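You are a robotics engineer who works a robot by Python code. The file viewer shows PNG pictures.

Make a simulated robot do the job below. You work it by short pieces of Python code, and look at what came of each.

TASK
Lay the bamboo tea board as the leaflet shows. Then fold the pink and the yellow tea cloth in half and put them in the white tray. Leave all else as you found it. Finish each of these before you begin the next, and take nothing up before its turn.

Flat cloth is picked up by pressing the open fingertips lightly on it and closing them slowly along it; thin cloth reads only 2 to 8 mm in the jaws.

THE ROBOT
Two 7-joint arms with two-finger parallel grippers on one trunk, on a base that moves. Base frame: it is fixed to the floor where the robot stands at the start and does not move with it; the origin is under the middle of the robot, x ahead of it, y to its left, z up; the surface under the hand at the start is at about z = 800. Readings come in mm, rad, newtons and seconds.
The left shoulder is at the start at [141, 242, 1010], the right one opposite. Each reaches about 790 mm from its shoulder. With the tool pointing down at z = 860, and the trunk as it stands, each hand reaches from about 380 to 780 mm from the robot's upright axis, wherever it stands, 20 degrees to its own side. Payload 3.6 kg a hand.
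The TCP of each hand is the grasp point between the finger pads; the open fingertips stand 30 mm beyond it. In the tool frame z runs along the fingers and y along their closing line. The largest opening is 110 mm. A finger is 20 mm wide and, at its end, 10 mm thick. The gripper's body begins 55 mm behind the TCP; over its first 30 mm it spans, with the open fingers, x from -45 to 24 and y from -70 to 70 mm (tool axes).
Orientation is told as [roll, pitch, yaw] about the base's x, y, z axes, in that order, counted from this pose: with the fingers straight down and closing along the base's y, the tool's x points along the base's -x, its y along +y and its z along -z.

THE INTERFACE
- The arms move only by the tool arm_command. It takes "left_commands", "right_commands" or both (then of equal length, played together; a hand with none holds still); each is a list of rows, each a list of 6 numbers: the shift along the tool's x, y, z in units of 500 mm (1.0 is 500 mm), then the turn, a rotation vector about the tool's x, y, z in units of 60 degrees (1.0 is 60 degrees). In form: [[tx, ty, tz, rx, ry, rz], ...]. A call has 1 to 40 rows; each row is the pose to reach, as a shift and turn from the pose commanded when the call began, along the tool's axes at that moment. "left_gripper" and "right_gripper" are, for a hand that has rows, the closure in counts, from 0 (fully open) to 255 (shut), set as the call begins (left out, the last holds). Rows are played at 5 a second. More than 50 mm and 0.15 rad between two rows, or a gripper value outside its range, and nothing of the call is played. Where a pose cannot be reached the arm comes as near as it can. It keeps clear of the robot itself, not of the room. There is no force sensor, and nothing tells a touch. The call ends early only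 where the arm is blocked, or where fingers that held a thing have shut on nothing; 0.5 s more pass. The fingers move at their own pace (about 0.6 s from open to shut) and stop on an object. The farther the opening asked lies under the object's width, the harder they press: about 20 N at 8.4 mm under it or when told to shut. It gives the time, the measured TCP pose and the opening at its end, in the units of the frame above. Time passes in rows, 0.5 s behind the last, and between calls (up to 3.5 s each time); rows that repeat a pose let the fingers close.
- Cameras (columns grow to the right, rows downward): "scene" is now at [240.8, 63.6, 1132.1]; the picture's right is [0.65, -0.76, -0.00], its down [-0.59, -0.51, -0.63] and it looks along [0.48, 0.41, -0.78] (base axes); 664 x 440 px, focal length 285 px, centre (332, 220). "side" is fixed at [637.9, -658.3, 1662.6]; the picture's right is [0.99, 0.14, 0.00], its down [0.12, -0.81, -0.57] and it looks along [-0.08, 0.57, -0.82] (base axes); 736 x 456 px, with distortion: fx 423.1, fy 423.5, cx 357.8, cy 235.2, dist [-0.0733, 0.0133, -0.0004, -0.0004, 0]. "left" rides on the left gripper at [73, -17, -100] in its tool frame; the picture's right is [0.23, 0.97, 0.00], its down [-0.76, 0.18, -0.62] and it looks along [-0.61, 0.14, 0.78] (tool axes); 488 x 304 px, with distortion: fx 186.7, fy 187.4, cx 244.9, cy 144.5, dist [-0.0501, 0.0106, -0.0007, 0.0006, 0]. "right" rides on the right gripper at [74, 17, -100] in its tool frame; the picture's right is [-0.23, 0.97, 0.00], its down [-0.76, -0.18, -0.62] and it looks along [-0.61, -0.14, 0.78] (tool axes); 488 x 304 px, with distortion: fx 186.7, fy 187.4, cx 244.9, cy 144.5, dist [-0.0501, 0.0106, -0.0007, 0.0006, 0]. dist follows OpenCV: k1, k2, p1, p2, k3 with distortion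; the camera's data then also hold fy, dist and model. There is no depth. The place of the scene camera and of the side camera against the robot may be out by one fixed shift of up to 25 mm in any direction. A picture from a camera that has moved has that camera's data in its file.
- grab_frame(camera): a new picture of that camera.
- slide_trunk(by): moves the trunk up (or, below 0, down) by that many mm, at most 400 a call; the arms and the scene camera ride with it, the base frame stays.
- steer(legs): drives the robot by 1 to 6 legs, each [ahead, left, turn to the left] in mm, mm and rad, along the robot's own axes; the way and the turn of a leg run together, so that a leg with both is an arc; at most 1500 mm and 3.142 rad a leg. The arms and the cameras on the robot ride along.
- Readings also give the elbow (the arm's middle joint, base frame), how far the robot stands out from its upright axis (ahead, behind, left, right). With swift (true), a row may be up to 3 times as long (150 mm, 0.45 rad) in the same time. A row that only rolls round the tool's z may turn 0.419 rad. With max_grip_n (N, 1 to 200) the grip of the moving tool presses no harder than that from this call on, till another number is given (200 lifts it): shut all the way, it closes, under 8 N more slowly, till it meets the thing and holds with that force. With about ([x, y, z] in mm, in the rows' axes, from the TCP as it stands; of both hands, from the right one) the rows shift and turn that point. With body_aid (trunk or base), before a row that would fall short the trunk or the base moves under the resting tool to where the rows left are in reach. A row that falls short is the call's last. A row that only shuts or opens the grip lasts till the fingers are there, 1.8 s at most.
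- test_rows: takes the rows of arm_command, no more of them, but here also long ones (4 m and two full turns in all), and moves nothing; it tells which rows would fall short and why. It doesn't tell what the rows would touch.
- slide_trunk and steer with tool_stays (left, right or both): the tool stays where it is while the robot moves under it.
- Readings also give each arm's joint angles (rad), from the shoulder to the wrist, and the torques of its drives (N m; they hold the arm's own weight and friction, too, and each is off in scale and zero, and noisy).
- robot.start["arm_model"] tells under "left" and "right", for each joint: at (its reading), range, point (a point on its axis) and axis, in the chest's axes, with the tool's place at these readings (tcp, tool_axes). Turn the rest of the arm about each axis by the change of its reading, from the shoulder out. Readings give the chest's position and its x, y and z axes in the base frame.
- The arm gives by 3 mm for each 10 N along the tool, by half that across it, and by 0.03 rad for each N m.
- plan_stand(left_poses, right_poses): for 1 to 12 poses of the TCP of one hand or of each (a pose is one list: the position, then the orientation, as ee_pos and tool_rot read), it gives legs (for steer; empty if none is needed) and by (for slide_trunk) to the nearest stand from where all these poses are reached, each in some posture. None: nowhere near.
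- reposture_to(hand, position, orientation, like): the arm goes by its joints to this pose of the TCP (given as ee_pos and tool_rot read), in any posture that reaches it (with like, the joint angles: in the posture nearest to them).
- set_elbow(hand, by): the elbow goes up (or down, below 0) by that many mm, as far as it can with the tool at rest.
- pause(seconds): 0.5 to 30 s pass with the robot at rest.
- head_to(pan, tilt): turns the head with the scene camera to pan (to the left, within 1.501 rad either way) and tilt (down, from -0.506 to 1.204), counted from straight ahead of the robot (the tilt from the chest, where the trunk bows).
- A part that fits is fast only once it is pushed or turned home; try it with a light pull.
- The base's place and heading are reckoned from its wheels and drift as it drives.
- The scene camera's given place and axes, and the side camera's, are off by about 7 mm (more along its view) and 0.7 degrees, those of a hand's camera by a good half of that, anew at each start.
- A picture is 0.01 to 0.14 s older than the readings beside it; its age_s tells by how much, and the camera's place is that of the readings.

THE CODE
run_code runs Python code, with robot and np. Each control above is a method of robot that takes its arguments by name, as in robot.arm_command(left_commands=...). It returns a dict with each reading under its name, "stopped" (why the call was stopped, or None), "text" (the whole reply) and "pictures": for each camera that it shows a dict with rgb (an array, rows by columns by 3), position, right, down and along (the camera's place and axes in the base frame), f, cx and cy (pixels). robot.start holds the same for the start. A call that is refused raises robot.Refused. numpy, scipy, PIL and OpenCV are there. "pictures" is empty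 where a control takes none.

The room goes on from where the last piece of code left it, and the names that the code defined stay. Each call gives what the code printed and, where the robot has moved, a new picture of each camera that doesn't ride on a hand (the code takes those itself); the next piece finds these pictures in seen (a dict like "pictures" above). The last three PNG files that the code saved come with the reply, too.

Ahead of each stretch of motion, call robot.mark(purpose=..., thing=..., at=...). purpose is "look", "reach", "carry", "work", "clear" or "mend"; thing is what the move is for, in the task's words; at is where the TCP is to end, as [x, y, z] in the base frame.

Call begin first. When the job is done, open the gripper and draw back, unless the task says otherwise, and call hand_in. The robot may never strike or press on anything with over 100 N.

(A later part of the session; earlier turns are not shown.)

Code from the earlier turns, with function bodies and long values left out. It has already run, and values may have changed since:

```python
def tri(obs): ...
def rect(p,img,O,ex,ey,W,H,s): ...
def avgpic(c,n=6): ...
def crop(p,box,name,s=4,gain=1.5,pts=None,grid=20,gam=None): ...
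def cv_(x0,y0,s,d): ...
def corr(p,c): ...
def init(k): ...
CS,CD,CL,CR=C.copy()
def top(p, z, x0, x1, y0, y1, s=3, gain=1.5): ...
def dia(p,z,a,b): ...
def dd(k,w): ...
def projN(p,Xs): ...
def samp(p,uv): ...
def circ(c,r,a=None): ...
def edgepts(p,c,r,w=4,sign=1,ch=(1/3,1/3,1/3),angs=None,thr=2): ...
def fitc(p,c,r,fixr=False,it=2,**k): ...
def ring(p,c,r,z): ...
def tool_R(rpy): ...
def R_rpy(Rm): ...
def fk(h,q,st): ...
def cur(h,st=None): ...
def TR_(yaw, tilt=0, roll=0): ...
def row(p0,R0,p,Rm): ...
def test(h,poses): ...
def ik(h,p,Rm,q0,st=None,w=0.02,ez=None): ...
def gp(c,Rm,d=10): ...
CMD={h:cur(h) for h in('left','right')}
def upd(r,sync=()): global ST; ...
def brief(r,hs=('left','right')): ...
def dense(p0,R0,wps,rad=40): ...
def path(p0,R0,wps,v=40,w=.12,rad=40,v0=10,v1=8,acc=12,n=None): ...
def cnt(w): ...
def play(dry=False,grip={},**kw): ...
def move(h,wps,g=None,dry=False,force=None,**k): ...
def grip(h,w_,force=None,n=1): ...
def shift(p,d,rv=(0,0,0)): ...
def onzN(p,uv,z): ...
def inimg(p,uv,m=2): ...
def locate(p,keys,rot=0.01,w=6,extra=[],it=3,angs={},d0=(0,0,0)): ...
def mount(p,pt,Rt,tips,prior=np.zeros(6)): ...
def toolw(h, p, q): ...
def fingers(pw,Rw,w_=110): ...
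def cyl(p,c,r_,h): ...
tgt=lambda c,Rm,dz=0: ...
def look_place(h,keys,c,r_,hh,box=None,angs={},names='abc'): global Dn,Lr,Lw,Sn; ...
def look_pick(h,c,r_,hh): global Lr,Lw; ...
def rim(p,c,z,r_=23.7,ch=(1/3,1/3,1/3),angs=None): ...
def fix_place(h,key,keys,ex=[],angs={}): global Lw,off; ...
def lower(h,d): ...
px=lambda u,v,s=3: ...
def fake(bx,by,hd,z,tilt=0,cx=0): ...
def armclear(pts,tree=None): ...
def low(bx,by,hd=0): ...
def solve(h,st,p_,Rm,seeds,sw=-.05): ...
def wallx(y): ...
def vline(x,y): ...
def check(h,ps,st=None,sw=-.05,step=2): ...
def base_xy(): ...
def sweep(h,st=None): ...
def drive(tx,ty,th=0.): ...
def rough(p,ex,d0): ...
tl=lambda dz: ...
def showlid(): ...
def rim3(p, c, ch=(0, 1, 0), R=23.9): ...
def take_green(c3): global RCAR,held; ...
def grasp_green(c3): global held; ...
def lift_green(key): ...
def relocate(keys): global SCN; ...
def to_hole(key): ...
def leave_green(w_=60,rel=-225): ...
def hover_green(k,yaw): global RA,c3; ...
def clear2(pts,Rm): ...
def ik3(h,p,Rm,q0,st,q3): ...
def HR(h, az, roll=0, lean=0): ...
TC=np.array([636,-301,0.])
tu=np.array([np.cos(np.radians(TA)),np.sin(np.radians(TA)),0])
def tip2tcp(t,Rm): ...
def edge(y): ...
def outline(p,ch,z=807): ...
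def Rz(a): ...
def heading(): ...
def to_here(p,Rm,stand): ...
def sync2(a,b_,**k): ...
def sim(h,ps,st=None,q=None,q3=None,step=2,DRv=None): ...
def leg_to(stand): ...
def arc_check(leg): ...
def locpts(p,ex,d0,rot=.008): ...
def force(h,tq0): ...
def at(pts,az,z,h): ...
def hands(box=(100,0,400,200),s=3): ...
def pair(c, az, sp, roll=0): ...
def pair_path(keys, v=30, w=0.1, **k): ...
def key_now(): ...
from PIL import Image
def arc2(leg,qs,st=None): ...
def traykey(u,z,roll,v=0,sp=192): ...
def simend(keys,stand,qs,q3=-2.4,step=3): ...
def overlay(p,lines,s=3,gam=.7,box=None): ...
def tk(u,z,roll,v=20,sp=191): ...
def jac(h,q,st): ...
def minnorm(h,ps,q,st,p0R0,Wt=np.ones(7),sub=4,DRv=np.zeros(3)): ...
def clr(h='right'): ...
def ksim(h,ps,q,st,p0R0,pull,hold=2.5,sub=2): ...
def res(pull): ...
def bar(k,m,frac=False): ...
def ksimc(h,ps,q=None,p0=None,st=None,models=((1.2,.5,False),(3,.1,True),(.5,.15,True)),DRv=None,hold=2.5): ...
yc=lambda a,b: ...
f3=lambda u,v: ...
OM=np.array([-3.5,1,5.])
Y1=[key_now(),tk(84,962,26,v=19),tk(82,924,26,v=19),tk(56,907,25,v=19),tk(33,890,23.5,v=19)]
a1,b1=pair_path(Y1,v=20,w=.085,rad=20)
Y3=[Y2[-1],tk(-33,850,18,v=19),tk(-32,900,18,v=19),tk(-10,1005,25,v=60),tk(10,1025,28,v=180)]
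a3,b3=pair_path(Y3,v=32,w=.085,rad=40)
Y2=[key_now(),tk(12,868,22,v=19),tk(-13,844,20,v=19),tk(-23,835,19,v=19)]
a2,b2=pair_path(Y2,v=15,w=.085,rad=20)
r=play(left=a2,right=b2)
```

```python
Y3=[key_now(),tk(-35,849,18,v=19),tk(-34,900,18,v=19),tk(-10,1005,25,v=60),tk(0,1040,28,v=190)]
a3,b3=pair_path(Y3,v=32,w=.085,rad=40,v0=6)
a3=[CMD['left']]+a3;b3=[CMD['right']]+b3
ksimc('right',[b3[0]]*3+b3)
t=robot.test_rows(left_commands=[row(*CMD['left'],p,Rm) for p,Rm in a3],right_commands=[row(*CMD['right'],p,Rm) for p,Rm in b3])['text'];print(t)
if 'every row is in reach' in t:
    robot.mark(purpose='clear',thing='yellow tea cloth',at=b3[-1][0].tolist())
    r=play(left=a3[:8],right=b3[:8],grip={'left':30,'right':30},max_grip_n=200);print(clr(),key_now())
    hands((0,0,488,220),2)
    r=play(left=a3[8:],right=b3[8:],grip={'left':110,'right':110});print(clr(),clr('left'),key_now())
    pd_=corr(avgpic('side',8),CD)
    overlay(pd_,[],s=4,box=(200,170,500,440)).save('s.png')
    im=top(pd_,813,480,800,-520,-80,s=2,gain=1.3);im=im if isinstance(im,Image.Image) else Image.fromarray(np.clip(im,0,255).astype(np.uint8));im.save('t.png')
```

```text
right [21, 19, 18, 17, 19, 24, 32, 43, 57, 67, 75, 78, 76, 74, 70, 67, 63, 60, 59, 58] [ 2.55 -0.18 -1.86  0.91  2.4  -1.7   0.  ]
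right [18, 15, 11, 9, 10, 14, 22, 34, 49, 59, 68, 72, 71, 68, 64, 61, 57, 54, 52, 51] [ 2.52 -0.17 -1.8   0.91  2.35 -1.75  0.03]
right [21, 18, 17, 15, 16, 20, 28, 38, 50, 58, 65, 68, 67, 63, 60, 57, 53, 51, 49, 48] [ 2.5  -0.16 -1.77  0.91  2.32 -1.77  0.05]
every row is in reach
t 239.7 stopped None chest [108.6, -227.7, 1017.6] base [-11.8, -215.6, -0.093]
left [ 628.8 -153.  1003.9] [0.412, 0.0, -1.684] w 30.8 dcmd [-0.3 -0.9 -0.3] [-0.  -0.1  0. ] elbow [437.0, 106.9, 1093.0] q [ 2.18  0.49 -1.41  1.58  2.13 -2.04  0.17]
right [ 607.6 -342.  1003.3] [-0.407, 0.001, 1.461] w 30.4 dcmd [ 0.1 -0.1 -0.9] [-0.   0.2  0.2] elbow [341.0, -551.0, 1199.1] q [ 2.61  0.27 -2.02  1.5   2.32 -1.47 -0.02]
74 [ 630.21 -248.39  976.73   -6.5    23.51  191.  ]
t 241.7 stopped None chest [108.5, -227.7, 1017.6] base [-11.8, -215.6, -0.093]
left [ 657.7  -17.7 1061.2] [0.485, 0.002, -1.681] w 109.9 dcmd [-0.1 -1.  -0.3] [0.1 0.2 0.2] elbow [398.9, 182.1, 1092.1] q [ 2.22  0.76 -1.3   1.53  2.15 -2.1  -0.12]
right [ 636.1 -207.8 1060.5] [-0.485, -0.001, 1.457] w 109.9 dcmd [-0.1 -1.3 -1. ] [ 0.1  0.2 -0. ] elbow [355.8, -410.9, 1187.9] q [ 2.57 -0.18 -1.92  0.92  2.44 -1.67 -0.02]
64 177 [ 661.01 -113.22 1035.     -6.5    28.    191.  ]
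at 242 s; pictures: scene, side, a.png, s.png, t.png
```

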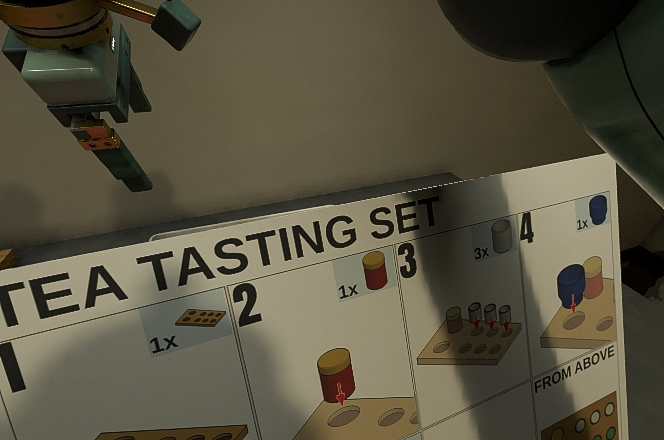

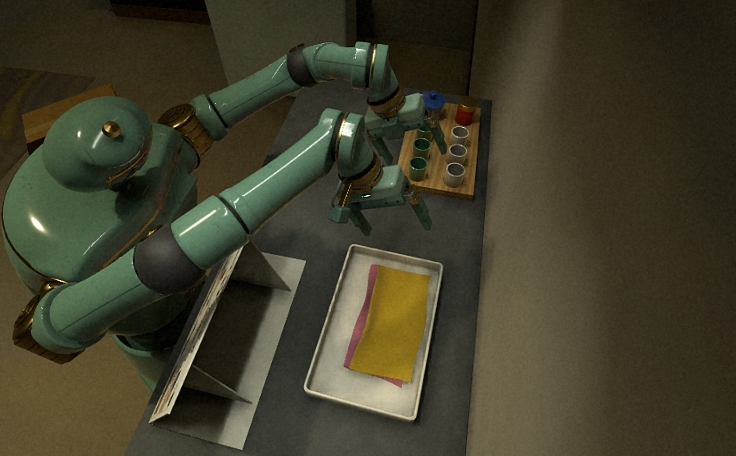

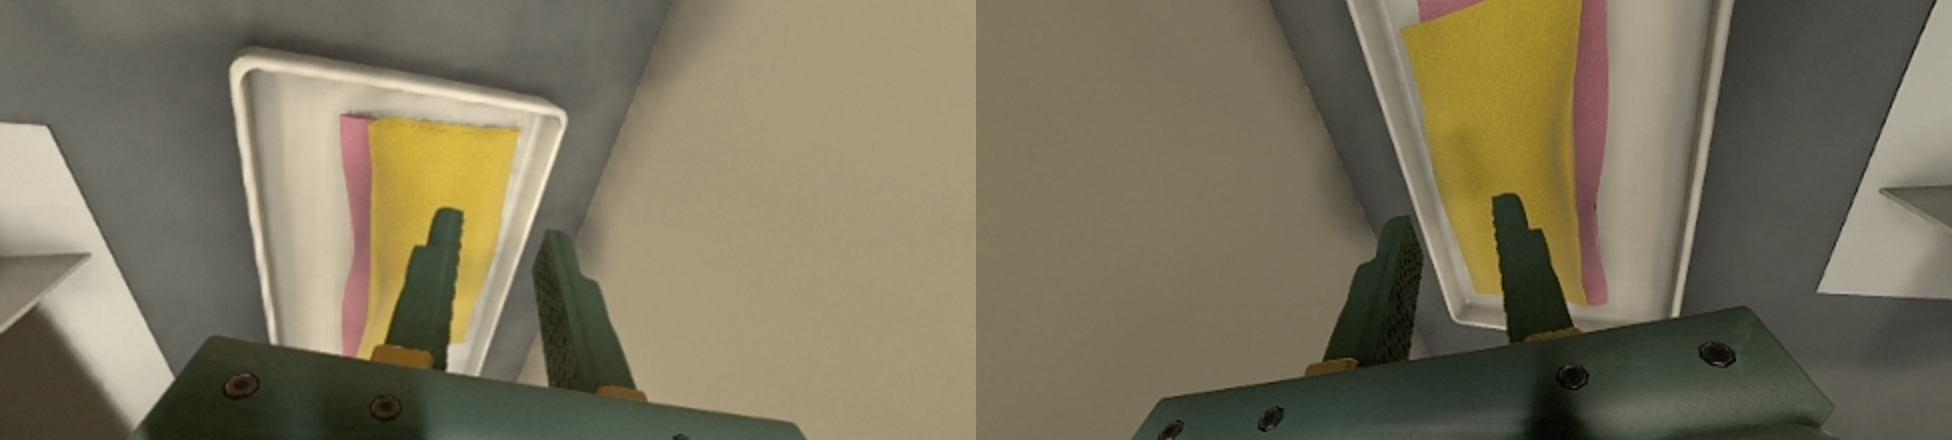

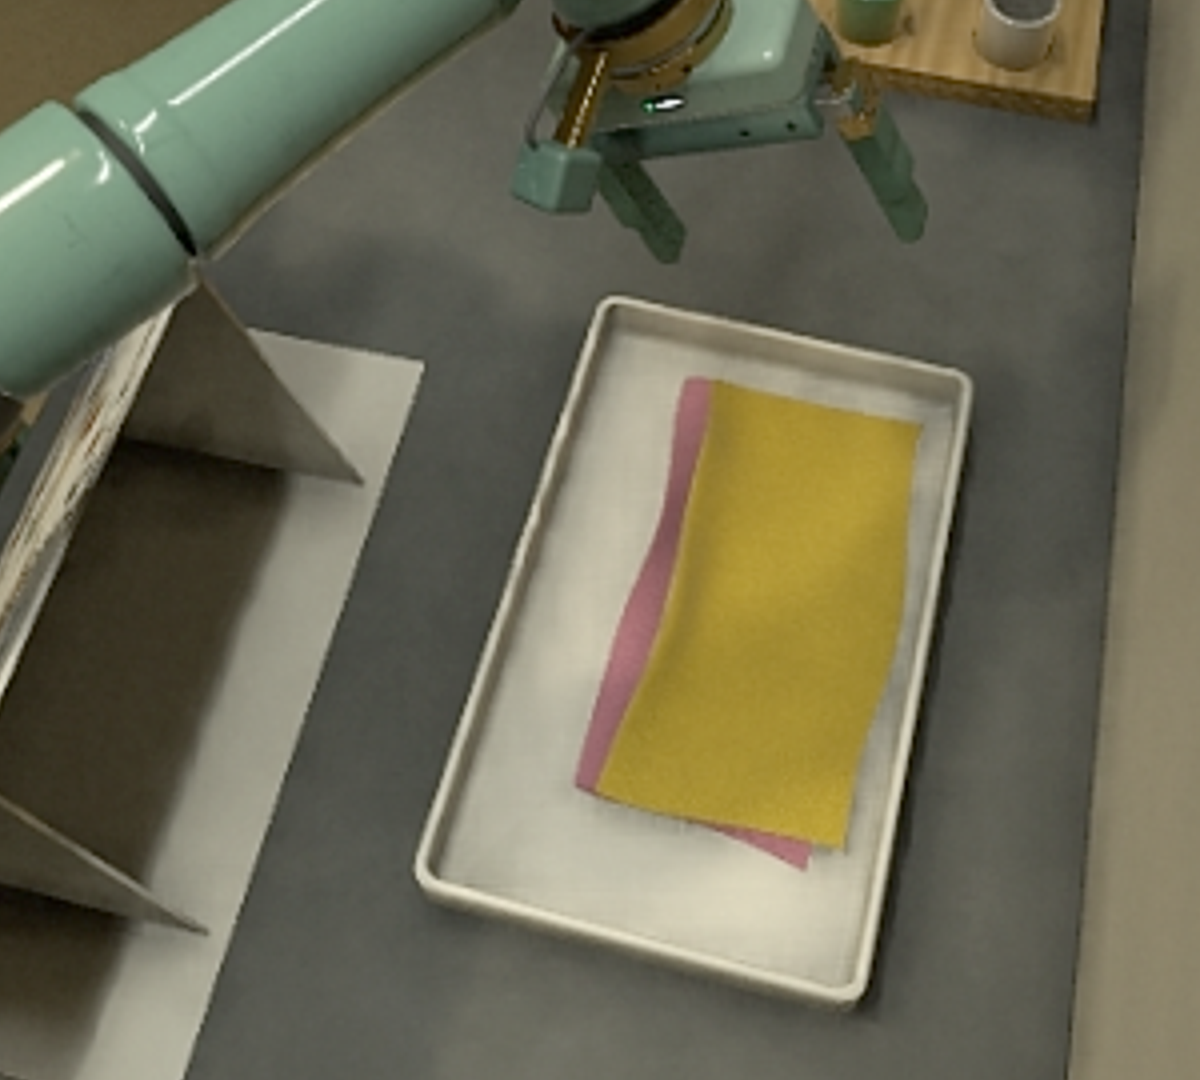

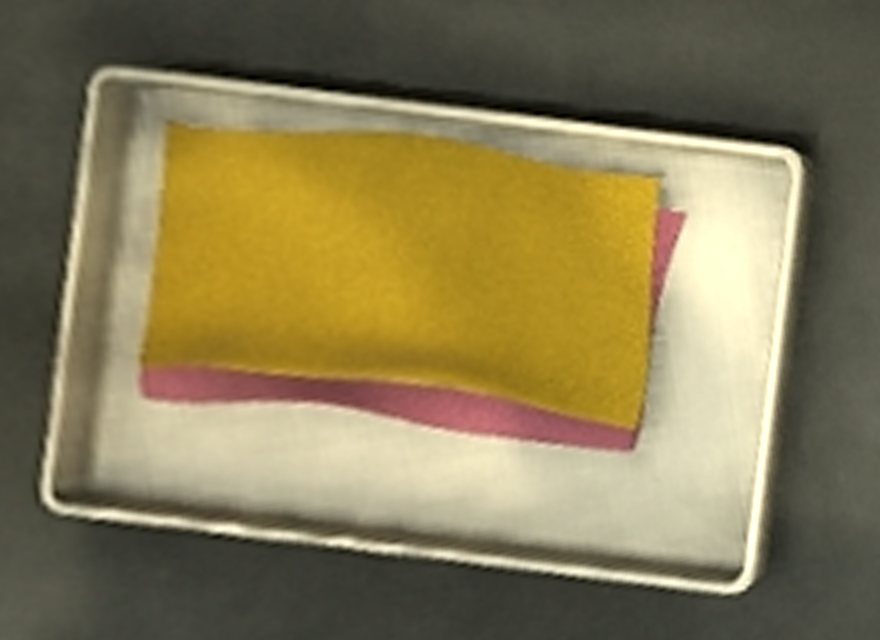

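```python
p0_=robot.start['pictures']['side']['rgb'];p1_=avgpic('side',8)['rgb']
g=lambda a:(255*(a/255.)**.65).astype(np.uint8)
Image.fromarray(np.hstack([g(p0_),g(p1_)])).resize((2060,638),Image.BICUBIC).save('s.png')
crop(avgpic('side',8),(380,80,500,210),'c.png',s=7,gam=.7,grid=0)
hands((0,0,488,220),2)
```

```text
at 242 s; pictures: c.png, a.png
```

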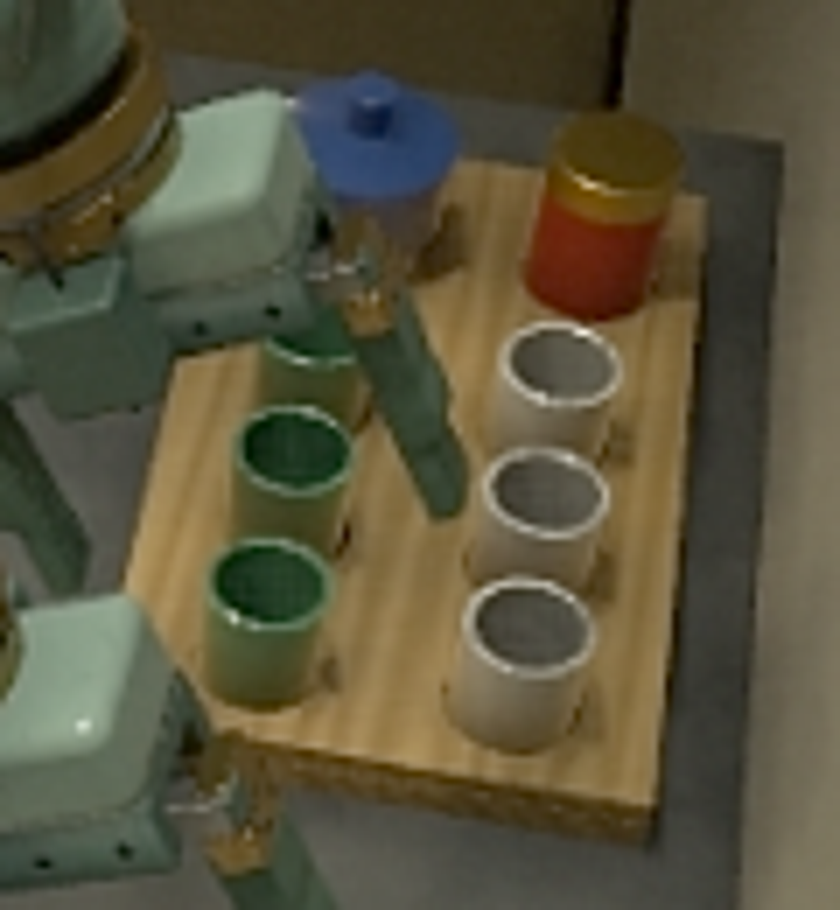

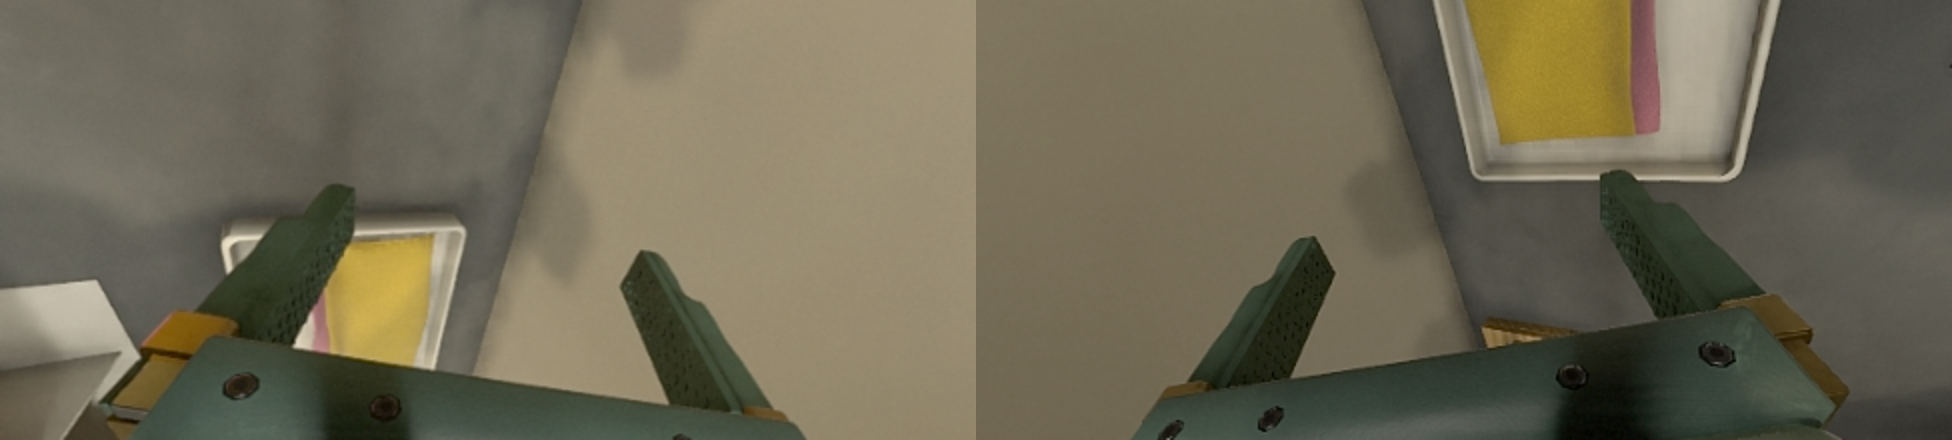

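```python
Image.fromarray(np.hstack([g(p0_),g(p1_)])).save('cmp.png')
```

```text
at 242 s; pictures: cmp.png
```

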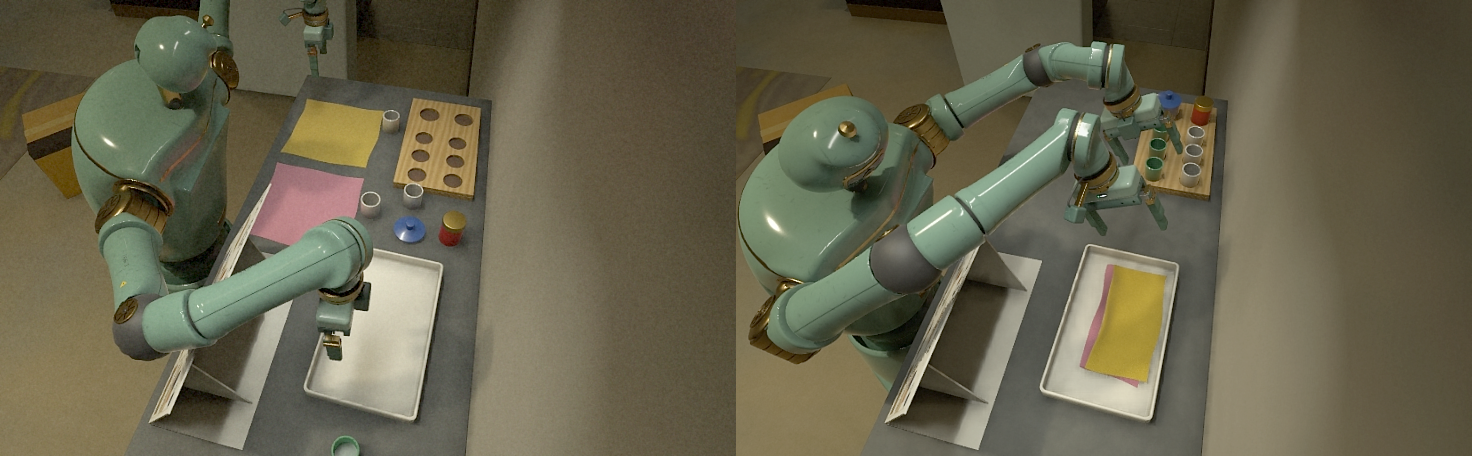

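Request:
hand_in()

```text
Handed in.
```

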